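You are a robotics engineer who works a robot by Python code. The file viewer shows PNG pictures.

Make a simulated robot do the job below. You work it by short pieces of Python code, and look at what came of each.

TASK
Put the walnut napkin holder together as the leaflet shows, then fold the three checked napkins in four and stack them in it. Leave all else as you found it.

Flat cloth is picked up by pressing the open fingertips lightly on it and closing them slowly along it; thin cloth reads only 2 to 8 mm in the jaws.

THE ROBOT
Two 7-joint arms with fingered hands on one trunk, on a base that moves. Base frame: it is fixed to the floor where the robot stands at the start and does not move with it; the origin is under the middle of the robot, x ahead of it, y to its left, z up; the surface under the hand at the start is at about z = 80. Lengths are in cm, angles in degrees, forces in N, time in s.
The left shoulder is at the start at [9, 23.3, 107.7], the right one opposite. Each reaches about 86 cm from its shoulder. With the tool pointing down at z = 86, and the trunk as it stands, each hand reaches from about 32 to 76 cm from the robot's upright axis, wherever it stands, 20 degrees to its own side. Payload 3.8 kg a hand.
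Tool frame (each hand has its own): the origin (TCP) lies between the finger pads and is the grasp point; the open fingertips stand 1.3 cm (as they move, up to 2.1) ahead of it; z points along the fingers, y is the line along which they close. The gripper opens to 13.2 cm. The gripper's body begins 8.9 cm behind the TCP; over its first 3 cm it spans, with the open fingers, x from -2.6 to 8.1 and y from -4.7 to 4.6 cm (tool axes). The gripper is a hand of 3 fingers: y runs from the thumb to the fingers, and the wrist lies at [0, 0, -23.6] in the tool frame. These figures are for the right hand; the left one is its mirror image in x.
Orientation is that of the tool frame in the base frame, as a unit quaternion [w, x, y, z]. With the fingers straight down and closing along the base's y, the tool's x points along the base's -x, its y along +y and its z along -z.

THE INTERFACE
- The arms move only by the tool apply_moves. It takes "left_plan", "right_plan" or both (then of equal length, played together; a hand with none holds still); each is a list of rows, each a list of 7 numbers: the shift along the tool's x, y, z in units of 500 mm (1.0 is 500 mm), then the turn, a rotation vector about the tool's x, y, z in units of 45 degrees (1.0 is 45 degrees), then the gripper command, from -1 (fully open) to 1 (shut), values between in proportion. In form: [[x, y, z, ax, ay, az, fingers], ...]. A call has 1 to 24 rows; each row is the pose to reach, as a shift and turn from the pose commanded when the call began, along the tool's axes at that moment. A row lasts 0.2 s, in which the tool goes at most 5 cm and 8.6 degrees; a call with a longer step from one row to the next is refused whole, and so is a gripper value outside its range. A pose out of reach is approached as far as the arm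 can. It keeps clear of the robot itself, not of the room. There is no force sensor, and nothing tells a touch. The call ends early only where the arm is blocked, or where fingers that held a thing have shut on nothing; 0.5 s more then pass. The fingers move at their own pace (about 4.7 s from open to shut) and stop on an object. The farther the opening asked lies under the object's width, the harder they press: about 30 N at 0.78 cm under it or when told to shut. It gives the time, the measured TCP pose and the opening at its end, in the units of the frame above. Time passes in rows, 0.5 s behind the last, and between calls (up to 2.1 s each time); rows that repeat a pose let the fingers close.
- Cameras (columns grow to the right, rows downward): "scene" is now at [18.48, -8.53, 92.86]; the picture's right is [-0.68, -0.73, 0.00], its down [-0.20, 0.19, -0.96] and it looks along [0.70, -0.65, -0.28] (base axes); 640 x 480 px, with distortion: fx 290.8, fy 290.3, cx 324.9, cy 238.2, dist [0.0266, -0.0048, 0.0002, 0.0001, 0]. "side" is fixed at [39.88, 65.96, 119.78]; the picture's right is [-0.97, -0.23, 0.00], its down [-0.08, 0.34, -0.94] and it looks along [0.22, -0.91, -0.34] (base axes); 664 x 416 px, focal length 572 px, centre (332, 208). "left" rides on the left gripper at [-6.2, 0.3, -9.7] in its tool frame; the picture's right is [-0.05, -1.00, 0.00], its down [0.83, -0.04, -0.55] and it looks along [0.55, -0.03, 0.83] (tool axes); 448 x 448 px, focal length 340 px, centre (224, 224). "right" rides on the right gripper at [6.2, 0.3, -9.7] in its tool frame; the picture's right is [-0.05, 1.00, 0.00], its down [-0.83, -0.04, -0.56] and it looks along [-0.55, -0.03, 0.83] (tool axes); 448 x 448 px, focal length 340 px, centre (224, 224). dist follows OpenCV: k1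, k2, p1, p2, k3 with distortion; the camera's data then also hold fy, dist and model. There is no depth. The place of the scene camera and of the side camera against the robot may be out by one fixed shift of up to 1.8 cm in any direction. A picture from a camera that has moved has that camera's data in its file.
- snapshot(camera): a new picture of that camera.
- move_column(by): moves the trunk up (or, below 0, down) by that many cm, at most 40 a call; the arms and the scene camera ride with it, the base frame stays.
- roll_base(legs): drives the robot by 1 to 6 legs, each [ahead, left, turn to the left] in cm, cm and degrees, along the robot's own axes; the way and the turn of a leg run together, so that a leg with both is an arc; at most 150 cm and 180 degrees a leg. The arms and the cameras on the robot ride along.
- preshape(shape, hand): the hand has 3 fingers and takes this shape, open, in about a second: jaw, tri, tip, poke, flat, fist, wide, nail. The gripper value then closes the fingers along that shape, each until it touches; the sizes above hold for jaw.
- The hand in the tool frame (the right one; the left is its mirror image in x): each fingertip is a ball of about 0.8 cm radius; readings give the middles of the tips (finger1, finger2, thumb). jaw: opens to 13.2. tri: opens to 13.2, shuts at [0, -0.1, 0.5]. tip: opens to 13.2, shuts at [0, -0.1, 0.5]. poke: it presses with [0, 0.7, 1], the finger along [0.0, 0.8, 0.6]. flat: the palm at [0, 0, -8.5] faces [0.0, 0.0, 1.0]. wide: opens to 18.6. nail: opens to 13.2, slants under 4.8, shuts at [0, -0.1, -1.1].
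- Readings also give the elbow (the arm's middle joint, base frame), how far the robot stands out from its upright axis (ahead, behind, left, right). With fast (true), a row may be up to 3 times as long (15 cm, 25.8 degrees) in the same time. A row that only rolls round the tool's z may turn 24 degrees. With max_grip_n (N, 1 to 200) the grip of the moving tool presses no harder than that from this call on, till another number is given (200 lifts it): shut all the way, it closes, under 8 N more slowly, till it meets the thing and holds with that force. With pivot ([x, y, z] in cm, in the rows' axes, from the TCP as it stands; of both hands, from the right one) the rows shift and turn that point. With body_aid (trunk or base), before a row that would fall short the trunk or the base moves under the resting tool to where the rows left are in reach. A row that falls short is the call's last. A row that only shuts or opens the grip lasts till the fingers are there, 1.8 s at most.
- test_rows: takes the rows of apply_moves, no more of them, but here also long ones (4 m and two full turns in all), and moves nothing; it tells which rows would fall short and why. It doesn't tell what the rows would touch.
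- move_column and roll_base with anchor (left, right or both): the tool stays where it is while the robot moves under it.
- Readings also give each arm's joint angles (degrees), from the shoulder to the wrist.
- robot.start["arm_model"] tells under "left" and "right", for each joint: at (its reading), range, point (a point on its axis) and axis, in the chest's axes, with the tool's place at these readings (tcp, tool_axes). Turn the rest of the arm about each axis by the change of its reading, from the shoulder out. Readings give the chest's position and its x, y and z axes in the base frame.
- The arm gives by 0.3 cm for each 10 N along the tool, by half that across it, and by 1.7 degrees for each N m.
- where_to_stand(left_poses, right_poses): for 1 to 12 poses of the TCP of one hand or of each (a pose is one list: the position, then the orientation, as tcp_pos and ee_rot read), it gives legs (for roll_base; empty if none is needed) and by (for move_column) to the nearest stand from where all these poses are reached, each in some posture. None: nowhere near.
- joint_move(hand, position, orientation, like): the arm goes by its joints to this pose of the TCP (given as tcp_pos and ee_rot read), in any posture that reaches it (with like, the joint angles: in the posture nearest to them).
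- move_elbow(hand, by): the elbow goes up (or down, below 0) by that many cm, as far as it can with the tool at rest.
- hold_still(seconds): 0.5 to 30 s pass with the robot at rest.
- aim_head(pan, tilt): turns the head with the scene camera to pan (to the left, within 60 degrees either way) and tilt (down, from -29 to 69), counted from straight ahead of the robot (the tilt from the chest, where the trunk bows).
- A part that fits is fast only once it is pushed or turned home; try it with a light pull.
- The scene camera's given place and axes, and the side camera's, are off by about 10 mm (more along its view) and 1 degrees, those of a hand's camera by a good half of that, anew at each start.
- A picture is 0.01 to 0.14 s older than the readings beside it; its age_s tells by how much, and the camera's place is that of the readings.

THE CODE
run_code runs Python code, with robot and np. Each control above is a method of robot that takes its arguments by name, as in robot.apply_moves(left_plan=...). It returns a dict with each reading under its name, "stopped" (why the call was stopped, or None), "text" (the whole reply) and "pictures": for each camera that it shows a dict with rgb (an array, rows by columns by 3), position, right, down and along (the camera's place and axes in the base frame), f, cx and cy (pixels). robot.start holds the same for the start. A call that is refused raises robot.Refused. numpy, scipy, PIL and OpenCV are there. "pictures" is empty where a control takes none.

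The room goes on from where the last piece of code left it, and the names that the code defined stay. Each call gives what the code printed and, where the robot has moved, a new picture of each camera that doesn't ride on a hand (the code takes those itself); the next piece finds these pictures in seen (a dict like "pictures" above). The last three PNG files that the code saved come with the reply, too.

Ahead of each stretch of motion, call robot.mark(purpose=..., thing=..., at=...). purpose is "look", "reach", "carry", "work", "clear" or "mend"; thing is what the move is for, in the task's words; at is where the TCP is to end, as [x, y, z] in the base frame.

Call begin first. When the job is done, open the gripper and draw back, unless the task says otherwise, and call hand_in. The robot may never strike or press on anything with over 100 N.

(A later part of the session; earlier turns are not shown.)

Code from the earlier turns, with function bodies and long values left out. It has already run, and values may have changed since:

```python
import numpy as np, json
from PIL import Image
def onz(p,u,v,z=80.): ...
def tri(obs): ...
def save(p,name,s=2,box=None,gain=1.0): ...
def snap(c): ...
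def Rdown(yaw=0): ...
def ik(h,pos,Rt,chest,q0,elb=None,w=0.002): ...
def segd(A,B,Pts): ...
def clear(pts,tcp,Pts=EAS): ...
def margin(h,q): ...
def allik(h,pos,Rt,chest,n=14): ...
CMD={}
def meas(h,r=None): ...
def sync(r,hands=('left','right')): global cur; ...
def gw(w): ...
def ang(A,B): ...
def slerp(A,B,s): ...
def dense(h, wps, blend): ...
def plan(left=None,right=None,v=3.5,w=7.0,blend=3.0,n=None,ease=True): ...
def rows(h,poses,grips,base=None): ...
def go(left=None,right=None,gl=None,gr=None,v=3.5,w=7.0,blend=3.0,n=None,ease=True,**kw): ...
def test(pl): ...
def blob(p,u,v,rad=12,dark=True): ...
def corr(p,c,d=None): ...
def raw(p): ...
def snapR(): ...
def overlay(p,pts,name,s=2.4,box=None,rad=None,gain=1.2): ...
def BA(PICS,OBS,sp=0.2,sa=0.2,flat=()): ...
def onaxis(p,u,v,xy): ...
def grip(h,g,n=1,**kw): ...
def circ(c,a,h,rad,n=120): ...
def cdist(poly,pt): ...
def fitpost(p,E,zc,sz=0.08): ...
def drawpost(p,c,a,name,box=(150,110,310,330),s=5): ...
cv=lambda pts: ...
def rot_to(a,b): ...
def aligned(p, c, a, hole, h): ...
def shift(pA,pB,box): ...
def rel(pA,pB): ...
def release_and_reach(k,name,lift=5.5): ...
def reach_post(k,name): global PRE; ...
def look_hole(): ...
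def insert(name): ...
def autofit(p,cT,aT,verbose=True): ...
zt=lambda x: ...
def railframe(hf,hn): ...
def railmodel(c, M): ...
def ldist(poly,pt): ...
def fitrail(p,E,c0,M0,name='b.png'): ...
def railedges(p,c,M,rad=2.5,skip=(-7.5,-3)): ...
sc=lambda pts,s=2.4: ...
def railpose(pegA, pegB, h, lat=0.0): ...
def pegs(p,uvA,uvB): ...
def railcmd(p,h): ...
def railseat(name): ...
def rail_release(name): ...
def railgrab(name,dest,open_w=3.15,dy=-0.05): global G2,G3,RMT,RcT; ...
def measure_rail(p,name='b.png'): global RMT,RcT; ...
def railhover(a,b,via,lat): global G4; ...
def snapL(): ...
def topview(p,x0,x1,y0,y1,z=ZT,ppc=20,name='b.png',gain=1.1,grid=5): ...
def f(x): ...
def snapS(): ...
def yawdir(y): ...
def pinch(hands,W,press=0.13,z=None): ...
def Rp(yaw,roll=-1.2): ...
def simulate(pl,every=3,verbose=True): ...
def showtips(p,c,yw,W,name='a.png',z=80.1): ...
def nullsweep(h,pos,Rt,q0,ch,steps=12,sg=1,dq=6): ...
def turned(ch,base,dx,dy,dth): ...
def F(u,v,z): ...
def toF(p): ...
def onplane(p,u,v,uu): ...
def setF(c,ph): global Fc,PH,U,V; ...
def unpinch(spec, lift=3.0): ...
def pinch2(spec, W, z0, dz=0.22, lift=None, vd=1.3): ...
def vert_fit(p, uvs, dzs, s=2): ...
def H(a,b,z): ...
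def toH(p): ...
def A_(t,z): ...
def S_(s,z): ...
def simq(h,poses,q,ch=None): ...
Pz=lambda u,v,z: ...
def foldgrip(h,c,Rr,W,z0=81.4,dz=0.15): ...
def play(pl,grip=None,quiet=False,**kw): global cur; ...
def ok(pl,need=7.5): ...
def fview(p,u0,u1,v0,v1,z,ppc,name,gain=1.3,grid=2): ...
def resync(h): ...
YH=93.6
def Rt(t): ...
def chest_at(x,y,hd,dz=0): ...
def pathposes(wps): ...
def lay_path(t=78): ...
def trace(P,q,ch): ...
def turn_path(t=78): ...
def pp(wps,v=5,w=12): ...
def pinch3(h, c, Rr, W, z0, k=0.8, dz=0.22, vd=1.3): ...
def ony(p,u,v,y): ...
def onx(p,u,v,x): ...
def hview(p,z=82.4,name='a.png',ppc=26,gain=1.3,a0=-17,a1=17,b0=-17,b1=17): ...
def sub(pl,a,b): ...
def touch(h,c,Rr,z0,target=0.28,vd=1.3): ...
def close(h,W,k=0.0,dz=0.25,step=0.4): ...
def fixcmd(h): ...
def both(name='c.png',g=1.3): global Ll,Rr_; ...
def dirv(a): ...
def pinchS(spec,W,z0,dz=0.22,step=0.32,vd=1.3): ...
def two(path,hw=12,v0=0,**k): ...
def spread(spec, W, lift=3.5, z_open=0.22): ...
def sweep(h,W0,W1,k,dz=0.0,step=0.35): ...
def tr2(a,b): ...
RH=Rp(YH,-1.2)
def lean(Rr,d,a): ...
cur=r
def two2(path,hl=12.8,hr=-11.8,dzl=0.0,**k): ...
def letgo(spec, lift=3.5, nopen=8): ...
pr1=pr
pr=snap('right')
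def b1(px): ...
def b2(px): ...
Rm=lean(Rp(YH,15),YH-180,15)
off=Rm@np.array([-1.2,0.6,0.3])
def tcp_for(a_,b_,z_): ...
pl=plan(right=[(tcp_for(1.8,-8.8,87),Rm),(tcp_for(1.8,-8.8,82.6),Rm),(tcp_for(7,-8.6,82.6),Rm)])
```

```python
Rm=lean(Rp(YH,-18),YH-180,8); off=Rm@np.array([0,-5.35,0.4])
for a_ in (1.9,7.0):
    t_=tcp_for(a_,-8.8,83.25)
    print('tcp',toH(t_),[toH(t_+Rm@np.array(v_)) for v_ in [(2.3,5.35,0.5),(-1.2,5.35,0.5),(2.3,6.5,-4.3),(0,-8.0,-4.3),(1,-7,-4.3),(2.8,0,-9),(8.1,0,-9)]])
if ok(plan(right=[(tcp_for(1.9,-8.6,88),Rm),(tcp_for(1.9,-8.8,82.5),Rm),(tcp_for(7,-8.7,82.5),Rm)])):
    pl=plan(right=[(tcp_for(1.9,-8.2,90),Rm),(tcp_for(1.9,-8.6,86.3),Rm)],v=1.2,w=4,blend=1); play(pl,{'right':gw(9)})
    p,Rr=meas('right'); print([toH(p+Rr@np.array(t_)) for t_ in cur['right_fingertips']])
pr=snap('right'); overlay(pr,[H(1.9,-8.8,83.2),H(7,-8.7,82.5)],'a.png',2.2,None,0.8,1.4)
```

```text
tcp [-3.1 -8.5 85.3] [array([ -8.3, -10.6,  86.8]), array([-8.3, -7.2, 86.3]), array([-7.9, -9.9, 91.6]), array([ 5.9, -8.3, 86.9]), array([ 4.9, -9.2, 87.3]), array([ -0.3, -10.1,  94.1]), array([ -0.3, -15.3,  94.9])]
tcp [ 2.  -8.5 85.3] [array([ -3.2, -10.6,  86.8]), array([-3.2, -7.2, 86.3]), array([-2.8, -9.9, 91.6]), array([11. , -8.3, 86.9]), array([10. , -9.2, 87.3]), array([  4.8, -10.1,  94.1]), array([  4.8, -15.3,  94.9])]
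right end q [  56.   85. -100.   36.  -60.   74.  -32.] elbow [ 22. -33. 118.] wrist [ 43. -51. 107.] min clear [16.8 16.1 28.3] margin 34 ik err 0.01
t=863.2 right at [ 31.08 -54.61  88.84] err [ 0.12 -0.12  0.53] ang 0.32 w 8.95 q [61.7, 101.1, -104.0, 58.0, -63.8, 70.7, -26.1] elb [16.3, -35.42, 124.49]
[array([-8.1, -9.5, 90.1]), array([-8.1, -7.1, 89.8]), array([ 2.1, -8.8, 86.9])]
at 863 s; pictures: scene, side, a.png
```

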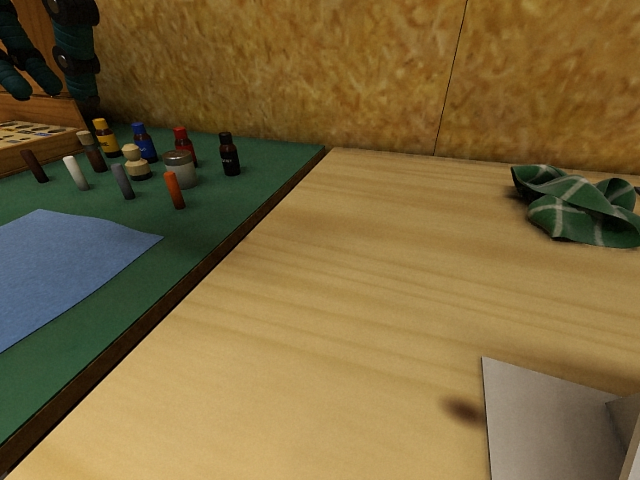

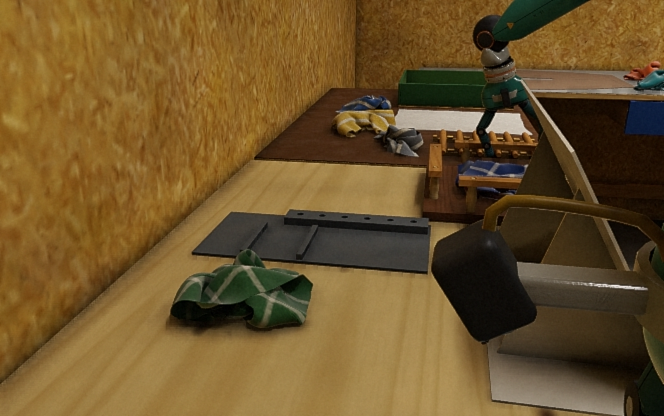

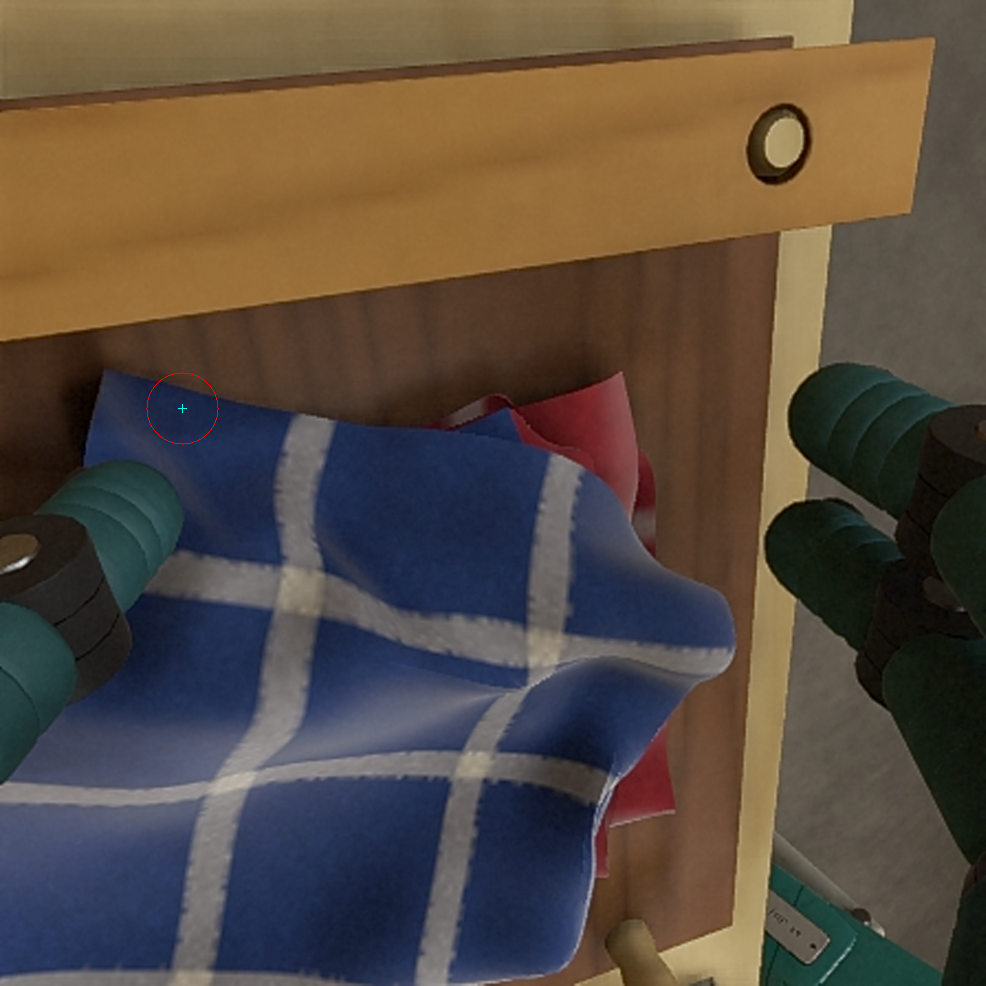

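```python
robot.mark(purpose='mend',thing='blue checked napkin: slide its top corner back',at=list(tcp_for(6.9,-8.3,83)))
pl=plan(right=[(tcp_for(1.8,-8.3,82.45),Rm)],v=1.0); play(pl)
p,Rr=meas('right'); print([toH(p+Rr@np.array(t_)) for t_ in cur['right_fingertips']],cur['right_fingertips'])
pr=snap('right'); save(pr,'a.png',2.2,gain=1.4)
```

```text
t=864.7 right at [ 31.02 -54.37  84.95] err [ 0.17 -0.17  0.49] ang 0.38 w 8.95 q [57.0, 97.1, -104.6, 55.9, -60.5, 66.1, -26.3] elb [17.6, -35.1, 122.5]
[array([-8.2, -9.2, 86.2]), array([-8.2, -6.8, 85.9]), array([ 2. , -8.5, 83. ])] [[1.22, 5.27, 0.54], [-1.22, 5.29, 0.49], [0.06, -5.39, 0.39]]
at 865 s; pictures: scene, side, a.png
```

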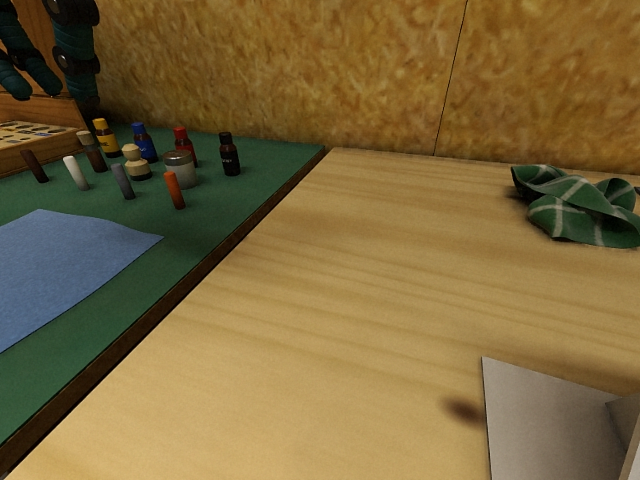

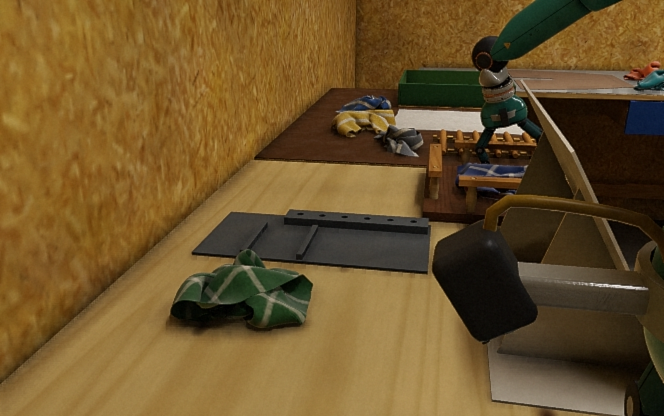

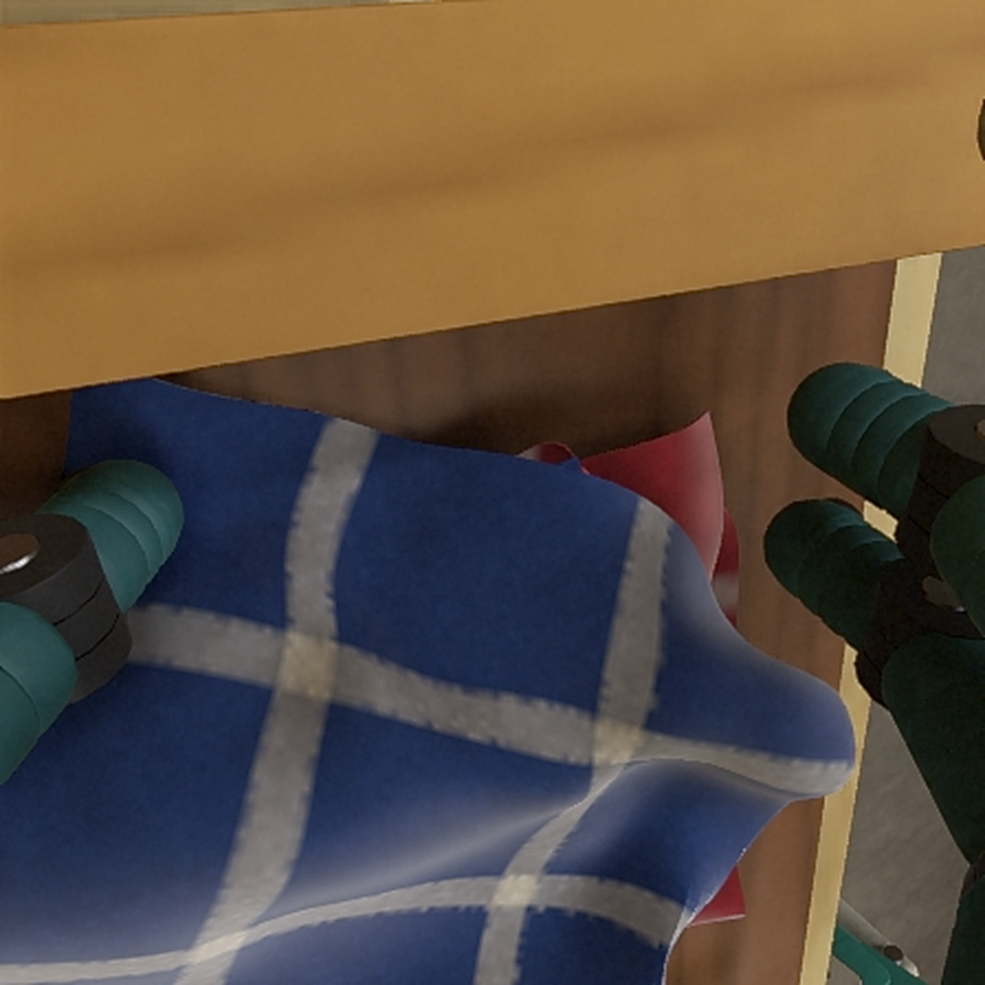

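```python
zz=82.45
for i in range(3):
    zz-=0.28; play({'right':[(tcp_for(1.8,-8.3,zz),Rm)]},quiet=True); gv=meas('right')[0][2]-CMD['right'][0][2]; print(round(zz,2),round(gv,2),cur['right_fingertips'][2])
    if gv>0.64: break
pl=plan(right=[(tcp_for(6.6,-8.25,zz),Rm)],v=0.7); play(pl)
p,Rr=meas('right'); print([toH(p+Rr@np.array(t_)) for t_ in cur['right_fingertips']],cur['right_fingertips'])
pr=snap('right'); save(pr,'a.png',2.2,gain=1.4); pd=snap('side'); save(pd,'c.png',6,box=(410,90,570,230),gain=1.4)
```

```text
82.17 0.67 [0.06, -5.39, 0.39]
t=867.5 right at [ 35.71 -54.03  84.92] err [ 0.08 -0.18  0.74] ang 0.54 w 9.05 q [57.8, 87.8, -102.5, 40.8, -59.3, 72.1, -29.9] elb [21.2, -33.29, 119.19]
[array([-3.5, -9.2, 86.1]), array([-3.5, -6.8, 85.9]), array([ 6.9, -8.4, 82.9])] [[1.22, 5.27, 0.54], [-1.22, 5.29, 0.49], [-0.03, -5.58, 0.37]]
at 868 s; pictures: scene, side, a.png, c.png
```

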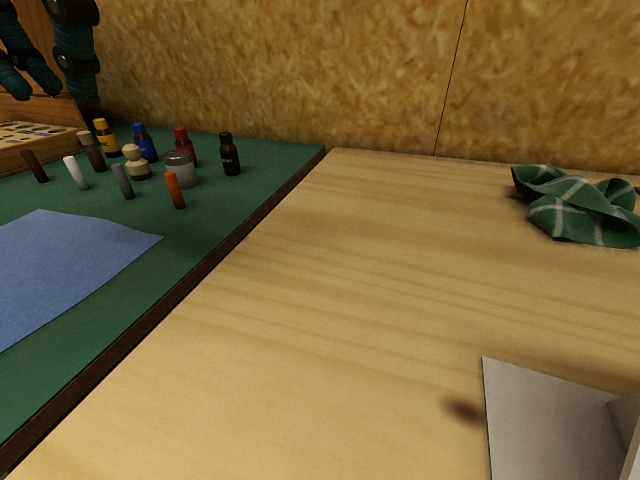

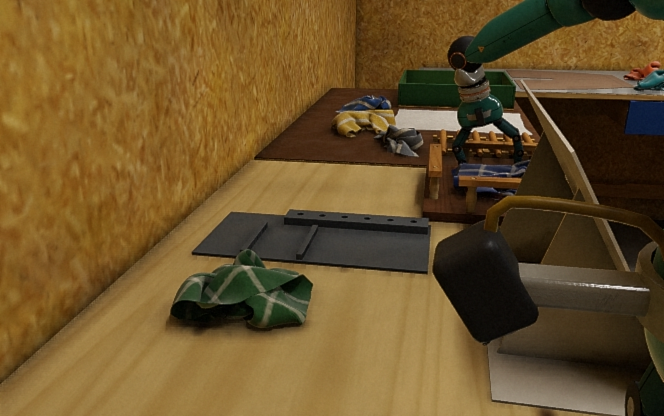

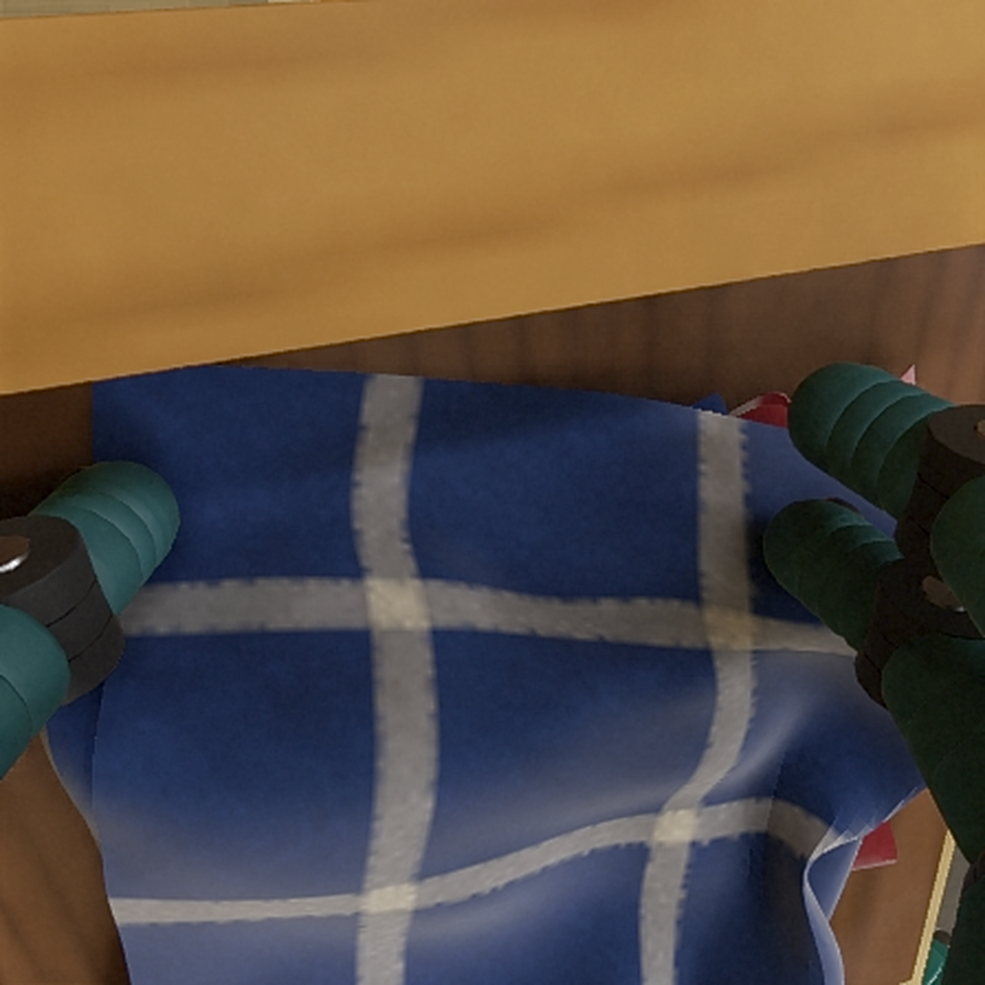

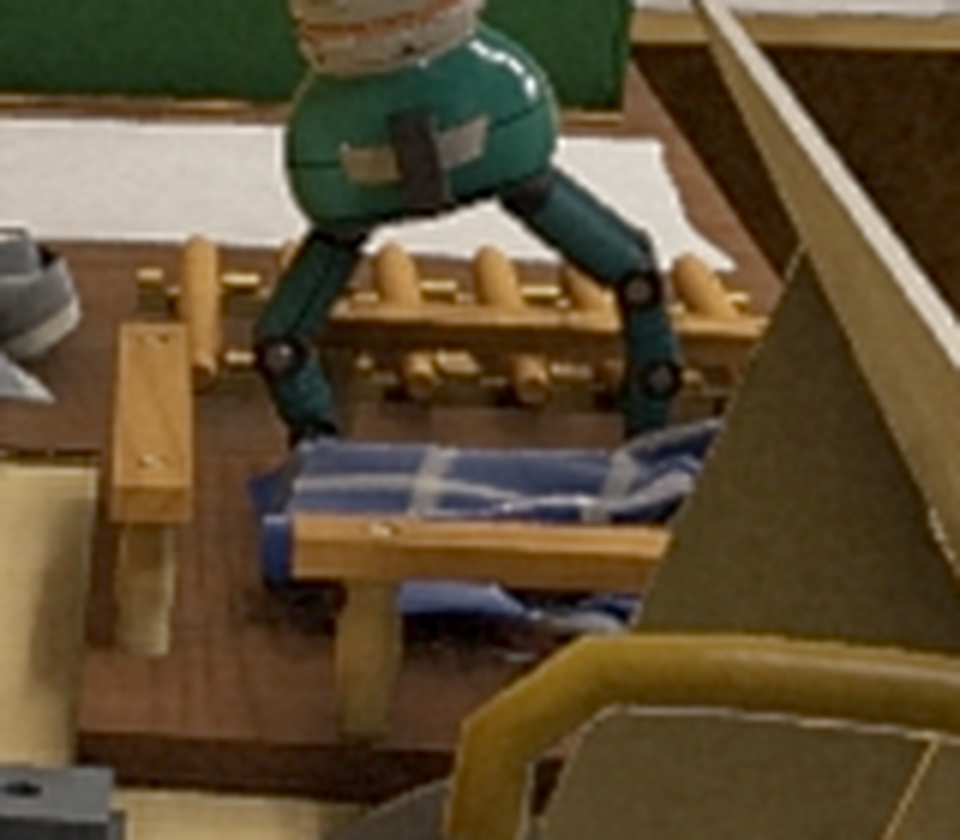

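```python
robot.mark(purpose='clear',thing='blue checked napkin in the holder',at=list(H(0,-3,104)))
pl=plan(right=[(tcp_for(6.4,-8.1,86),Rm),(tcp_for(5.5,-7.3,92),Rm),(H(0,-3.5,104),RH)],v=3.0,blend=1.5)
if ok(pl): play(pl,{'right':[gw(9)]*4+[gw(4.2)]*(len(pl['right'])-4)})
pr=snap('right'); save(pr,'a.png',2,gain=1.2); hview(pr,84.5,'b.png')
ps=snap('scene'); pd=snap('side'); im1=np.array(Image.fromarray(ps['rgb'][150:260,495:640]).resize((870,660),Image.LANCZOS)); im2=np.array(Image.fromarray(pd['rgb'][235:340,160:325]).resize((870,554),Image.LANCZOS)); save(np.vstack([im1,im2]),'c.png',1,gain=1.5)
```

```text
right end q [ 80. 120. -93.  72. -66.  84. -25.] elbow [  8. -36. 130.] wrist [ 34. -49. 128.] min clear [18.6 17.5 25.9] margin 27 ik err 0.0
t=870.5 right at [ 34.01 -49.49 104.41] err [0.29 0.   0.41] ang 0.3 w 4.2 q [83.3, 120.0, -94.5, 71.5, -67.8, 85.0, -24.4] elb [7.72, -36.19, 129.91]
at 870 s; pictures: scene, side, a.png, b.png, c.png
```

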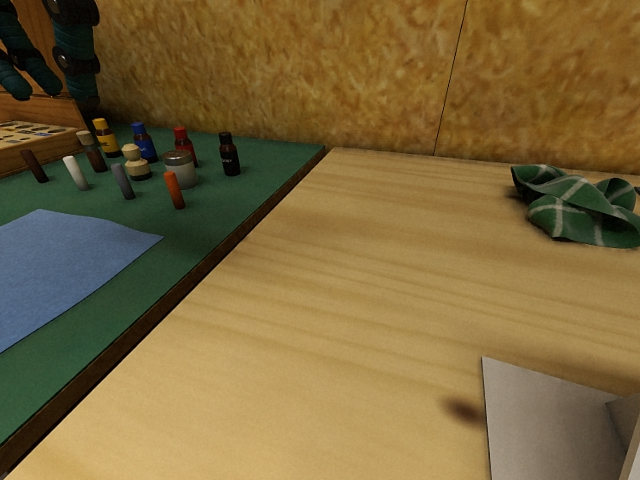

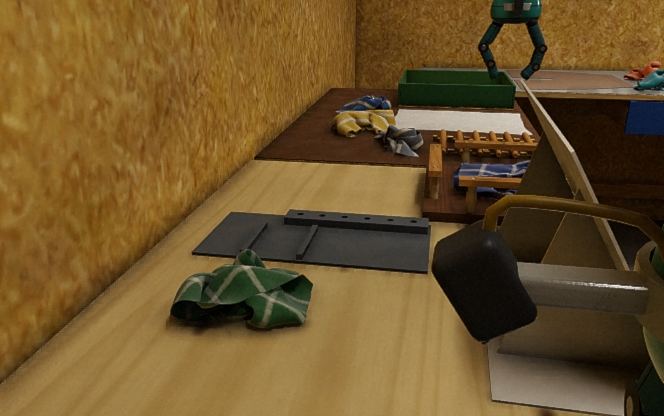

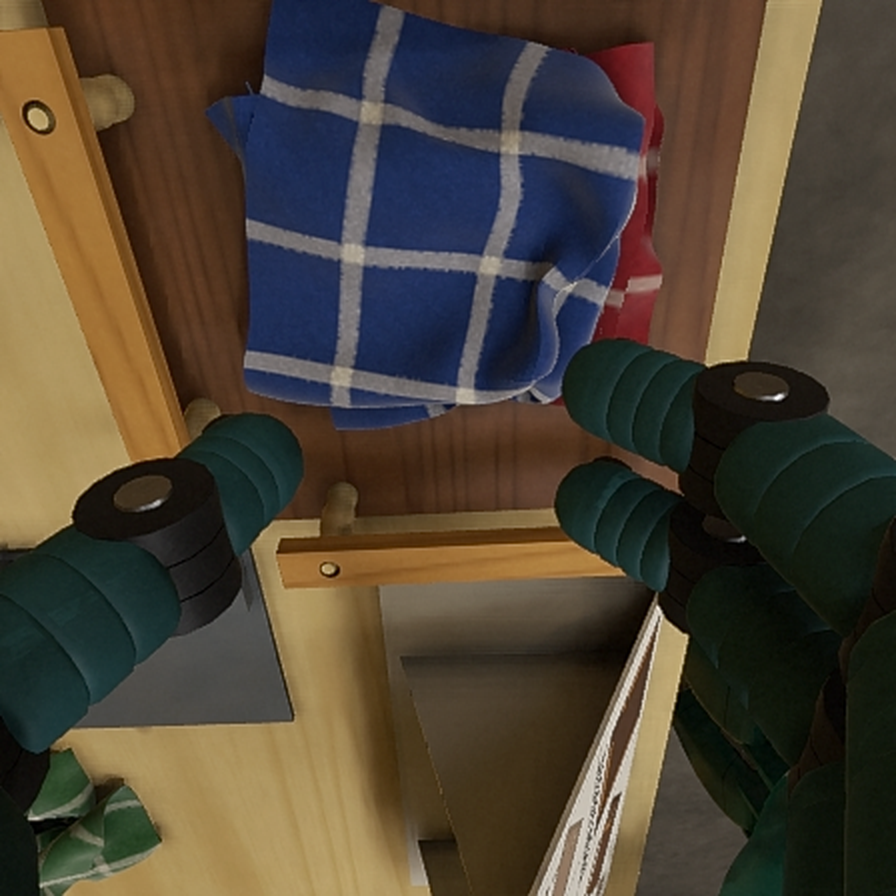

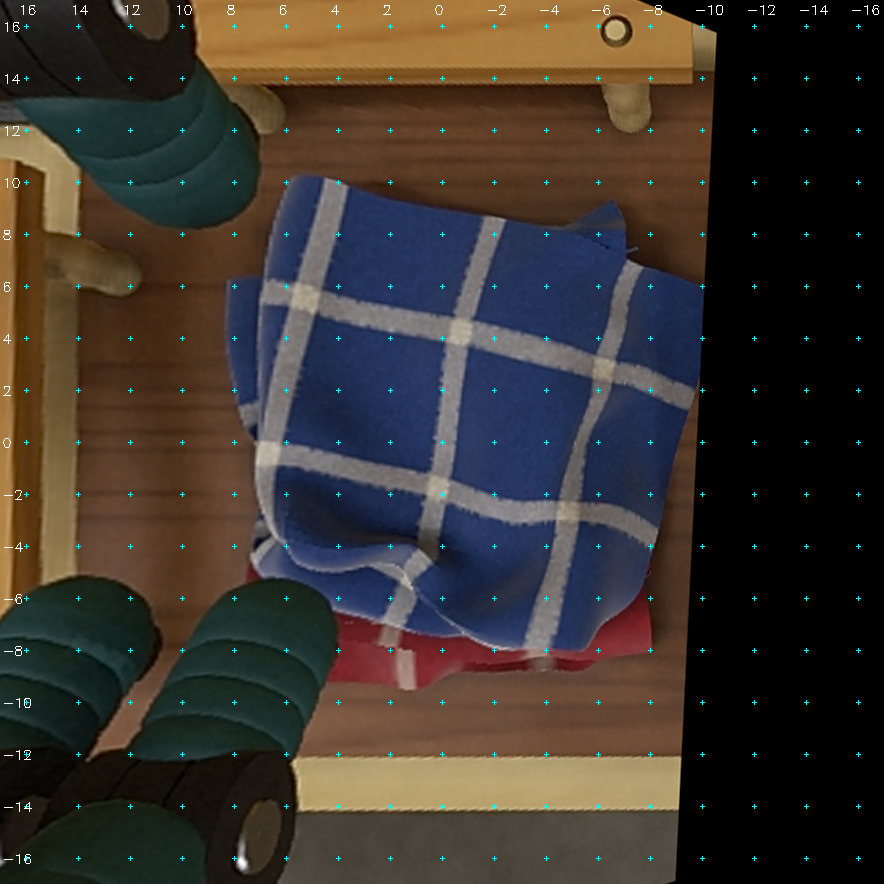

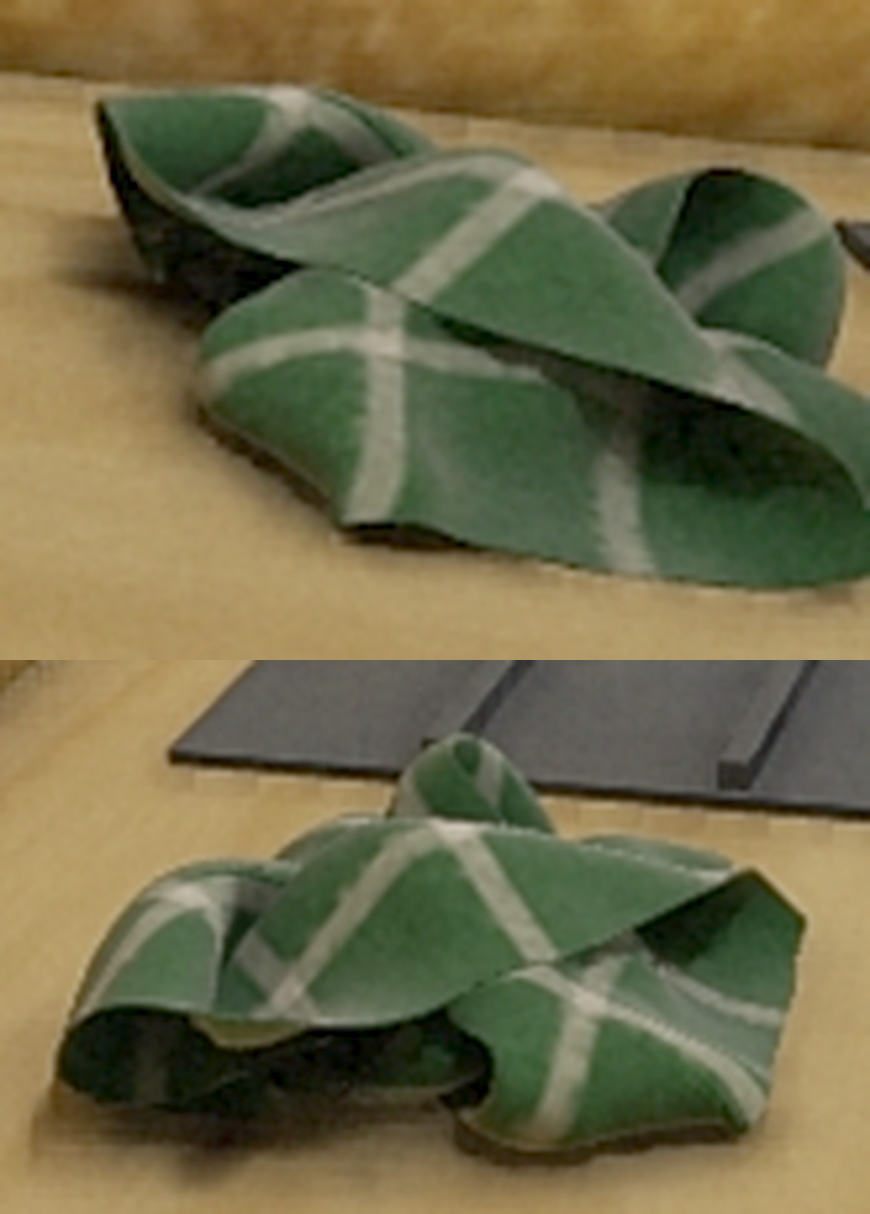

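```python
robot.mark(purpose='mend',thing='blue checked napkin: even its top layer',at=list(H(4.6,5.6,85.2)))
pl=plan(right=[(H(4.4,1.2,90),RH),(H(4.5,1.6,84.75),RH)],v=2.6,blend=1.5)
if ok(pl):
    play(pl,{'right':gw(0.4)}); pa=snap('right')
    play(plan(right=[(H(4.9,5.2,84.75),RH)],v=0.7)); pb=snap('right')
    save(pa,'a.png',1.8,gain=1.4); save(pb,'b.png',1.8,gain=1.4)
pd=snap('side'); save(pd,'c.png',6,box=(410,90,570,230),gain=1.4)
```

```text
right end q [  71.  103. -112.   76.  -57.   52.  -19.] elbow [ 16. -35. 126.] wrist [ 38. -44. 108.] min clear [25.4 18.8 21.6] margin 27 ik err 0.0
t=873.5 right at [ 37.96 -44.17  85.16] err [ 0.07 -0.05  0.41] ang 0.36 w 0.25 q [67.3, 103.9, -106.5, 76.2, -58.2, 53.0, -17.8] elb [15.39, -35.47, 125.78]
t=875.3 right at [ 38.19 -40.64  85.13] err [ 0.13 -0.14  0.38] ang 0.45 w 0.25 q [68.9, 105.1, -105.1, 84.0, -64.5, 52.3, -8.8] elb [14.89, -35.5, 126.39]
at 875 s; pictures: scene, side, a.png, b.png, c.png
```

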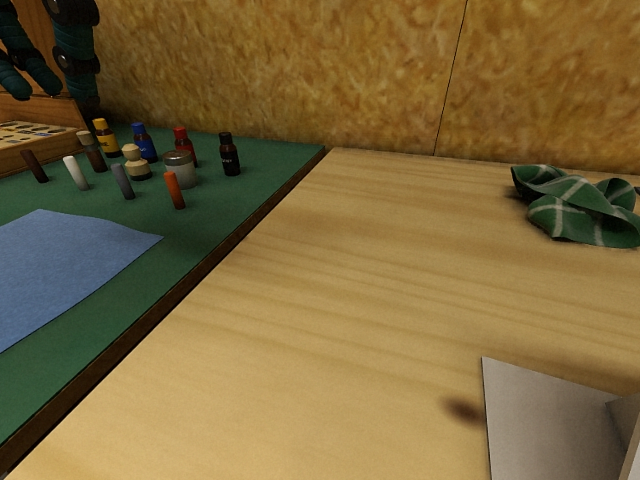

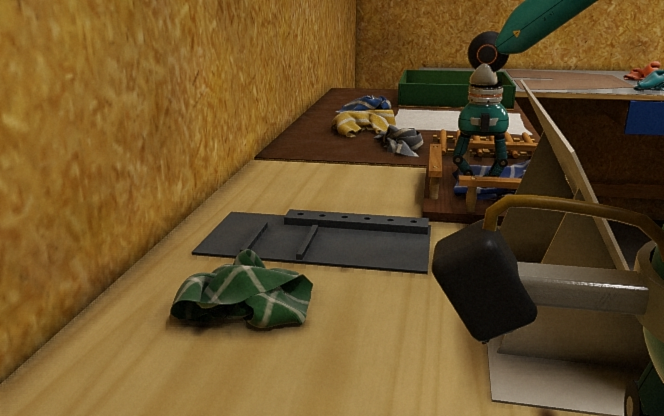

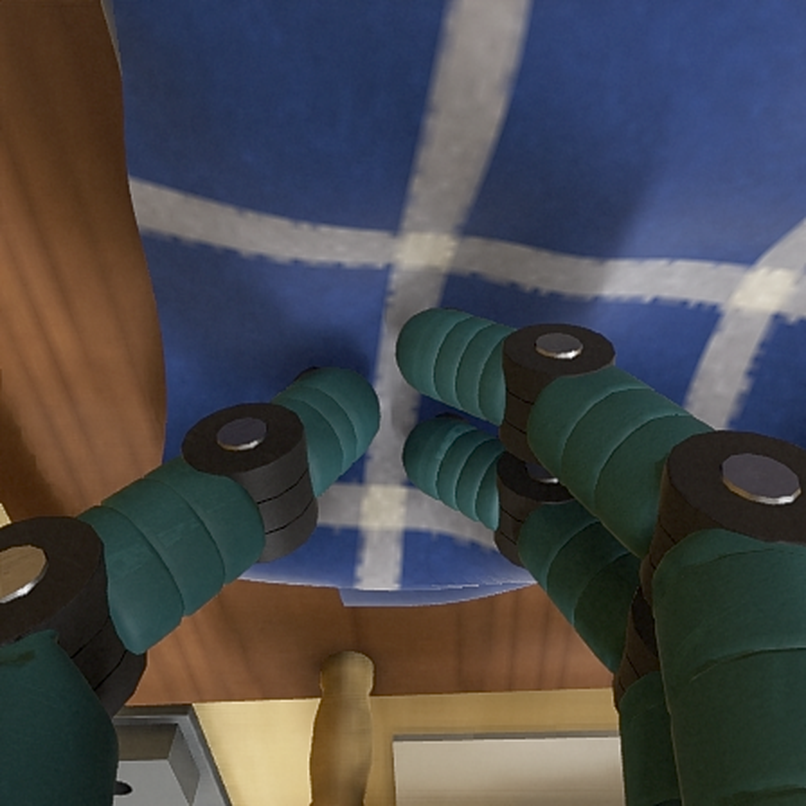

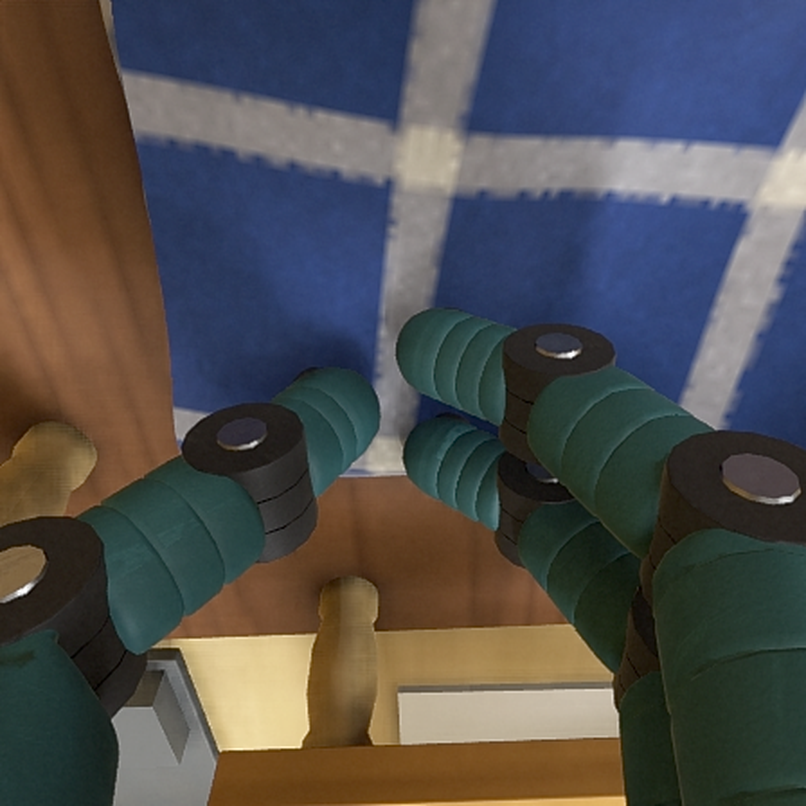

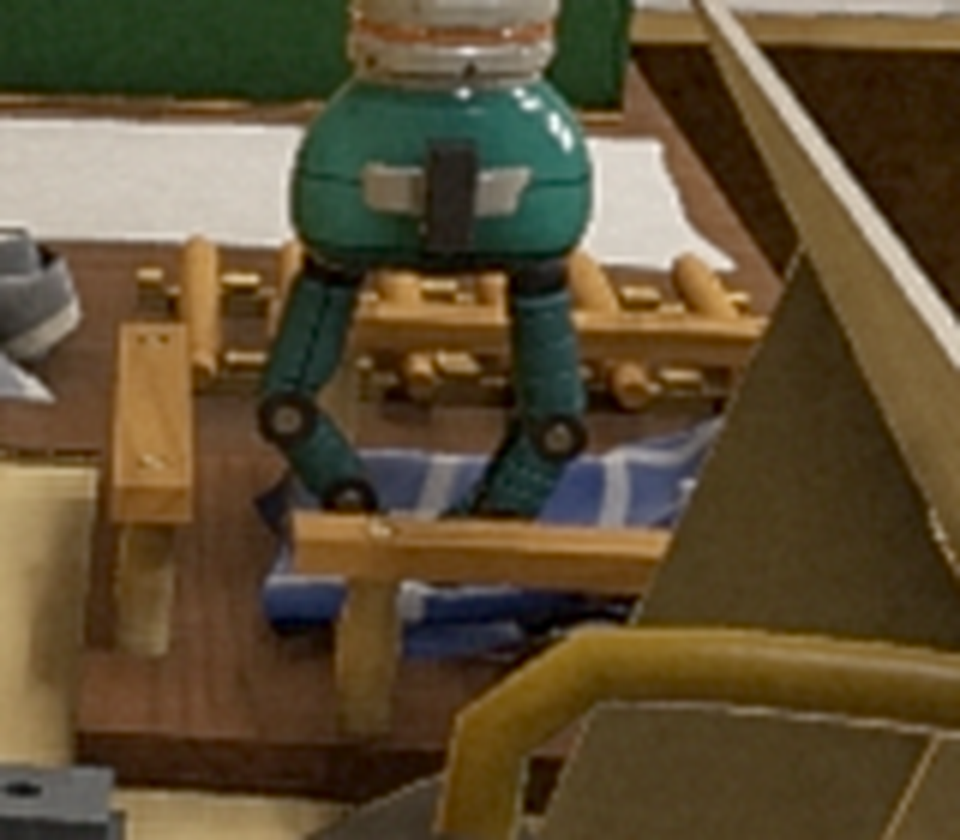

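```python
robot.mark(purpose='clear',thing='blue checked napkin in the holder',at=list(H(1,-5,104)))
pl=plan(right=[(H(4.6,5,89),RH),(H(1,-5,104),RH)],v=3.5,blend=2)
if ok(pl): play(pl,{'right':[gw(0.4)]*3+[gw(4.2)]*(len(pl['right'])-3)})
pr=snap('right'); save(pr,'a.png',2,gain=1.2); hview(pr,84.5,'b.png'); pd=snap('side'); save(pd,'c.png',6,box=(410,90,570,230),gain=1.4)
```

```text
right end q [ 79. 117. -93.  65. -65.  85. -28.] elbow [  9. -36. 130.] wrist [ 35. -51. 128.] min clear [26.8 17.2 18.3] margin 30 ik err 0.0
t=878.1 right at [ 35.2  -50.93 104.36] err [ 0.39 -0.    0.36] ang 0.17 w 4.1 q [82.5, 116.1, -95.0, 63.8, -66.3, 85.9, -28.4] elb [9.79, -36.09, 129.49]
at 878 s; pictures: scene, side, a.png, b.png, c.png
```

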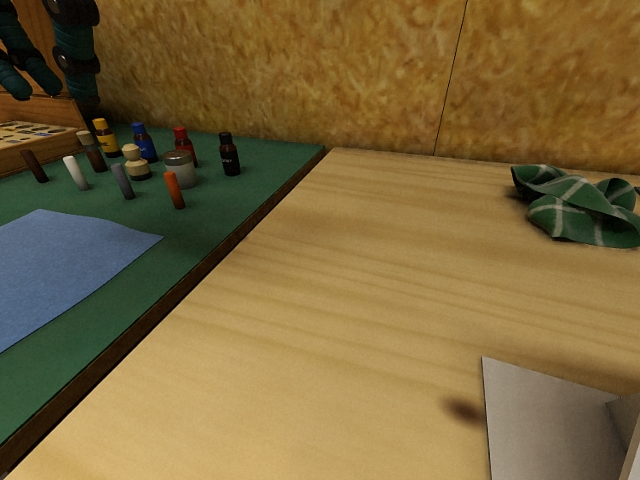

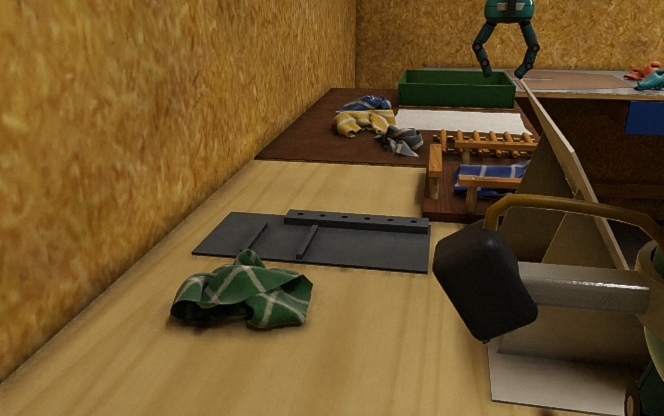

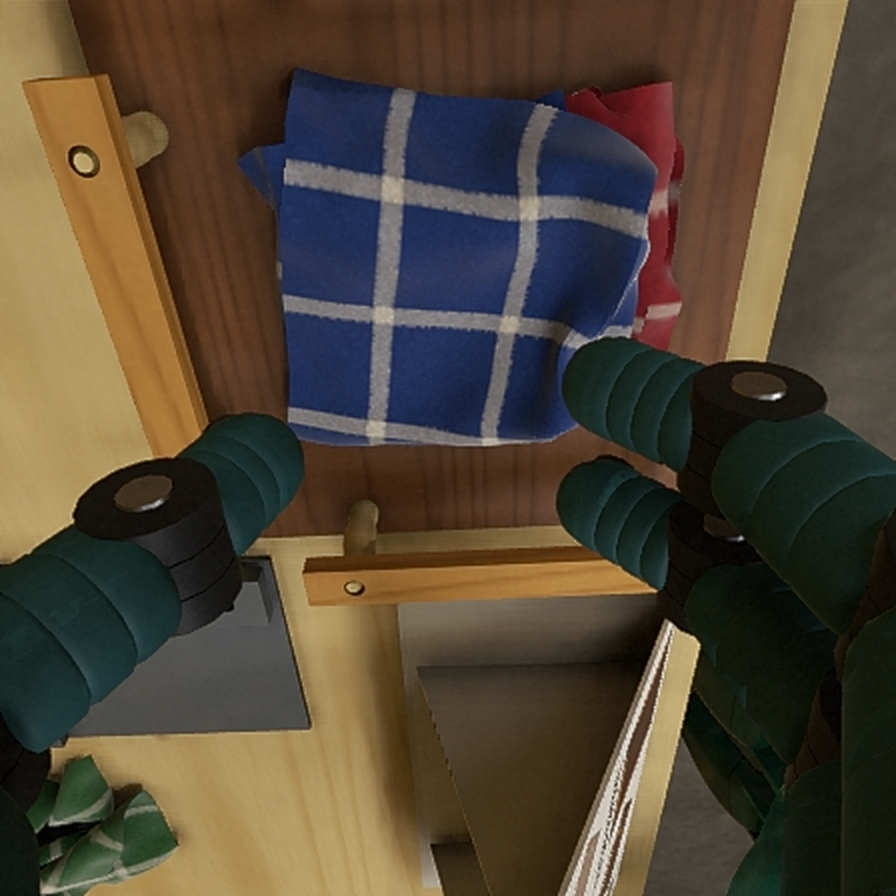

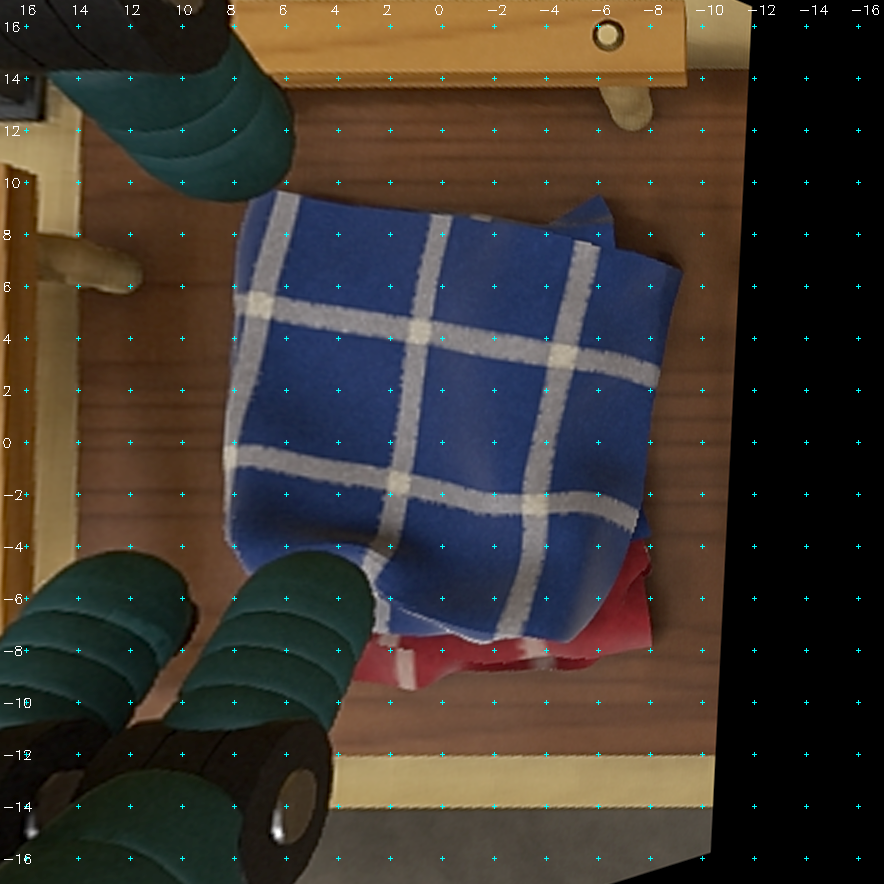

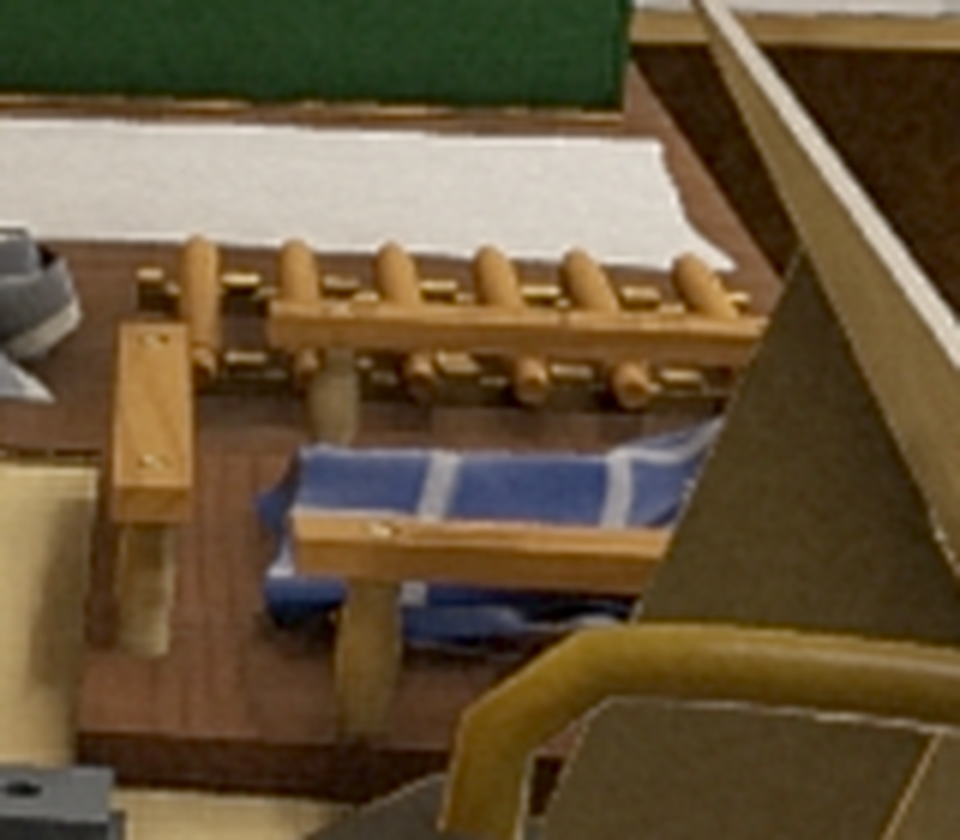

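```python
robot.mark(purpose='reach',thing='green checked napkin',at=[66,2,98])
RG1=lean(Rp(175),5,22)
pl=plan(right=[(np.array([46,-35,106.]),Rp(118)),(np.array([58,-13,103]),lean(Rp(150),0,12)),(np.array([66,2,98]),RG1)],v=4)
if ok(pl): play(pl)
pr=snap('right'); save(pr,'a.png',2.4,gain=1.5)
```

```text
right end q [ 92.  58. -85.  72. -95.  66. -35.] elbow [ 34. -17. 124.] wrist [ 57.   2. 120.] min clear [15.7 16.5 18.3] margin 25 ik err 0.0
t=882.2 right at [66.24  2.03 98.42] err [0.24 0.03 0.42] ang 0.44 w 4.1 q [92.1, 57.7, -85.3, 71.7, -95.5, 66.4, -35.7] elb [34.19, -16.81, 123.89]
at 882 s; pictures: scene, side, a.png
```

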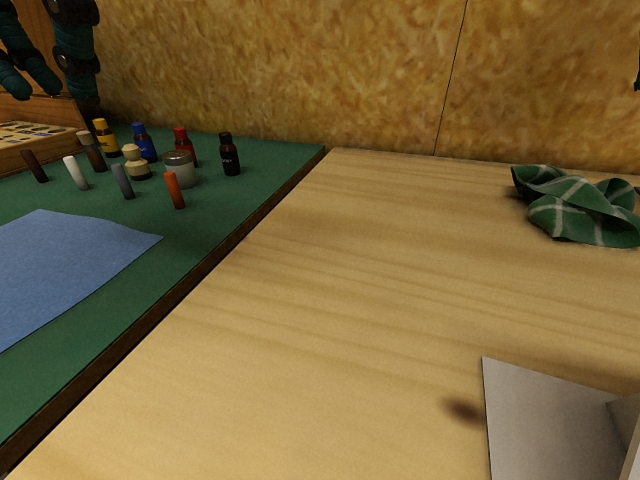

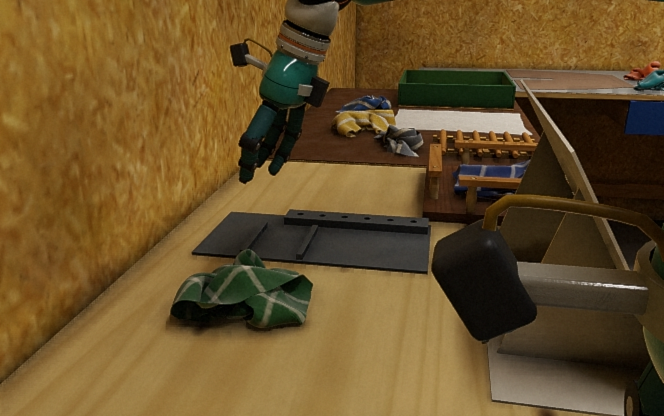

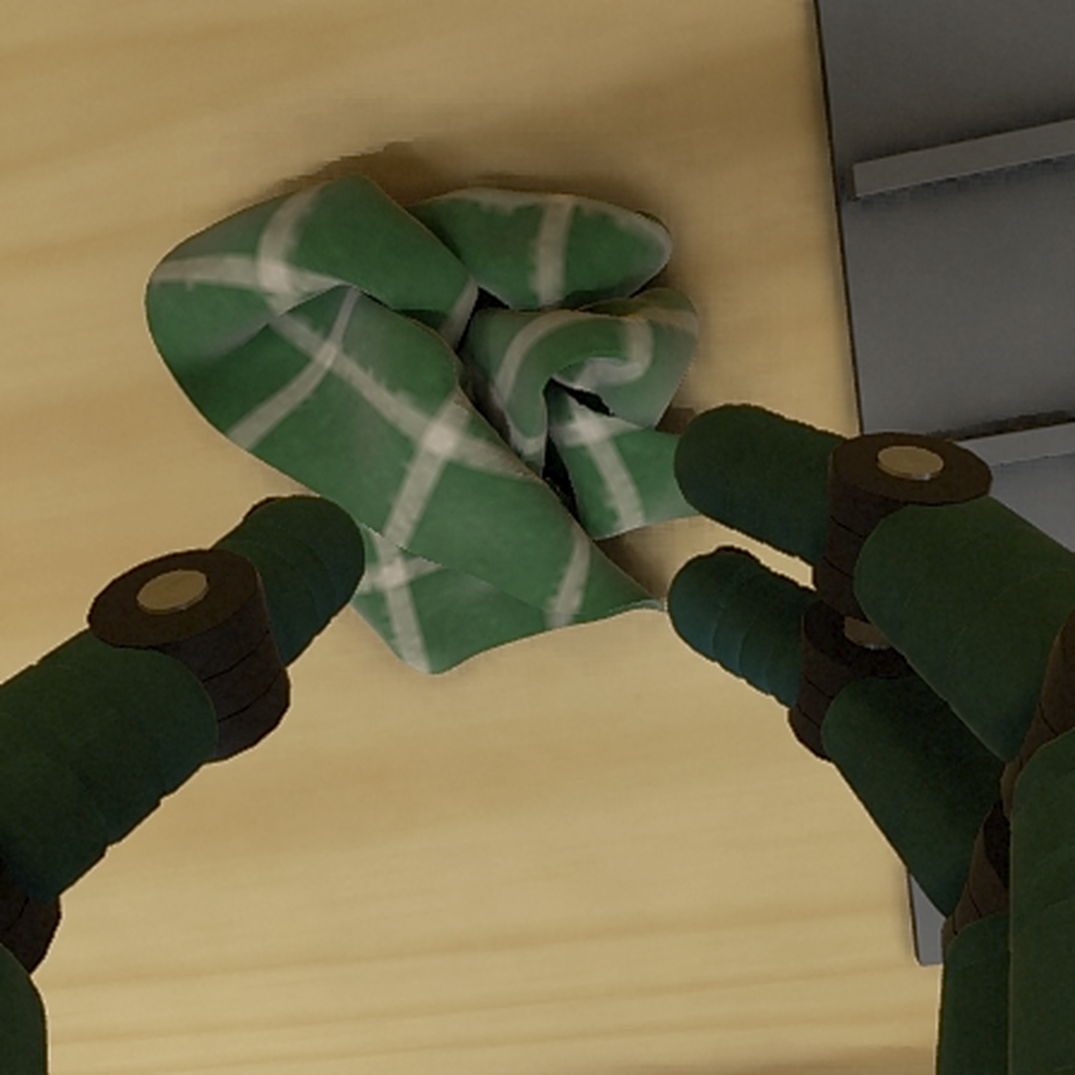

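```python
pr1=pr
print([onz(pr1,px[0]/2.4,px[1]/2.4,82).round(1) for px in [(590,428),(630,525),(700,510),(665,605),(430,672)]])
robot.mark(purpose='reach',thing='green checked napkin: its free corner',at=[63,-3,91])
pl=plan(right=[(np.array([62.5,-3,91]),lean(Rp(160),0,16))],v=3)
if ok(pl): play(pl)
pr=snap('right'); save(pr,'a.png',2.4,gain=1.6)
```

```text
[array([66.3,  1.2, 82. ]), array([62.8,  0.2, 82. ]), array([63. , -2.2, 82. ]), array([59.8, -0.7, 82. ]), array([58.2,  8. , 82. ])]
right end q [ 85.  62. -87.  76. -94.  64. -22.] elbow [ 33. -20. 121.] wrist [ 56.  -3. 114.] min clear [13.7 13.7 25.8] margin 49 ik err 0.01
t=883.7 right at [62.78 -3.08 91.46] err [ 0.28 -0.08  0.46] ang 0.15 w 4.1 q [84.9, 62.0, -86.2, 75.4, -94.2, 64.9, -23.1] elb [33.11, -20.0, 121.32]
at 884 s; pictures: scene, side, a.png
```

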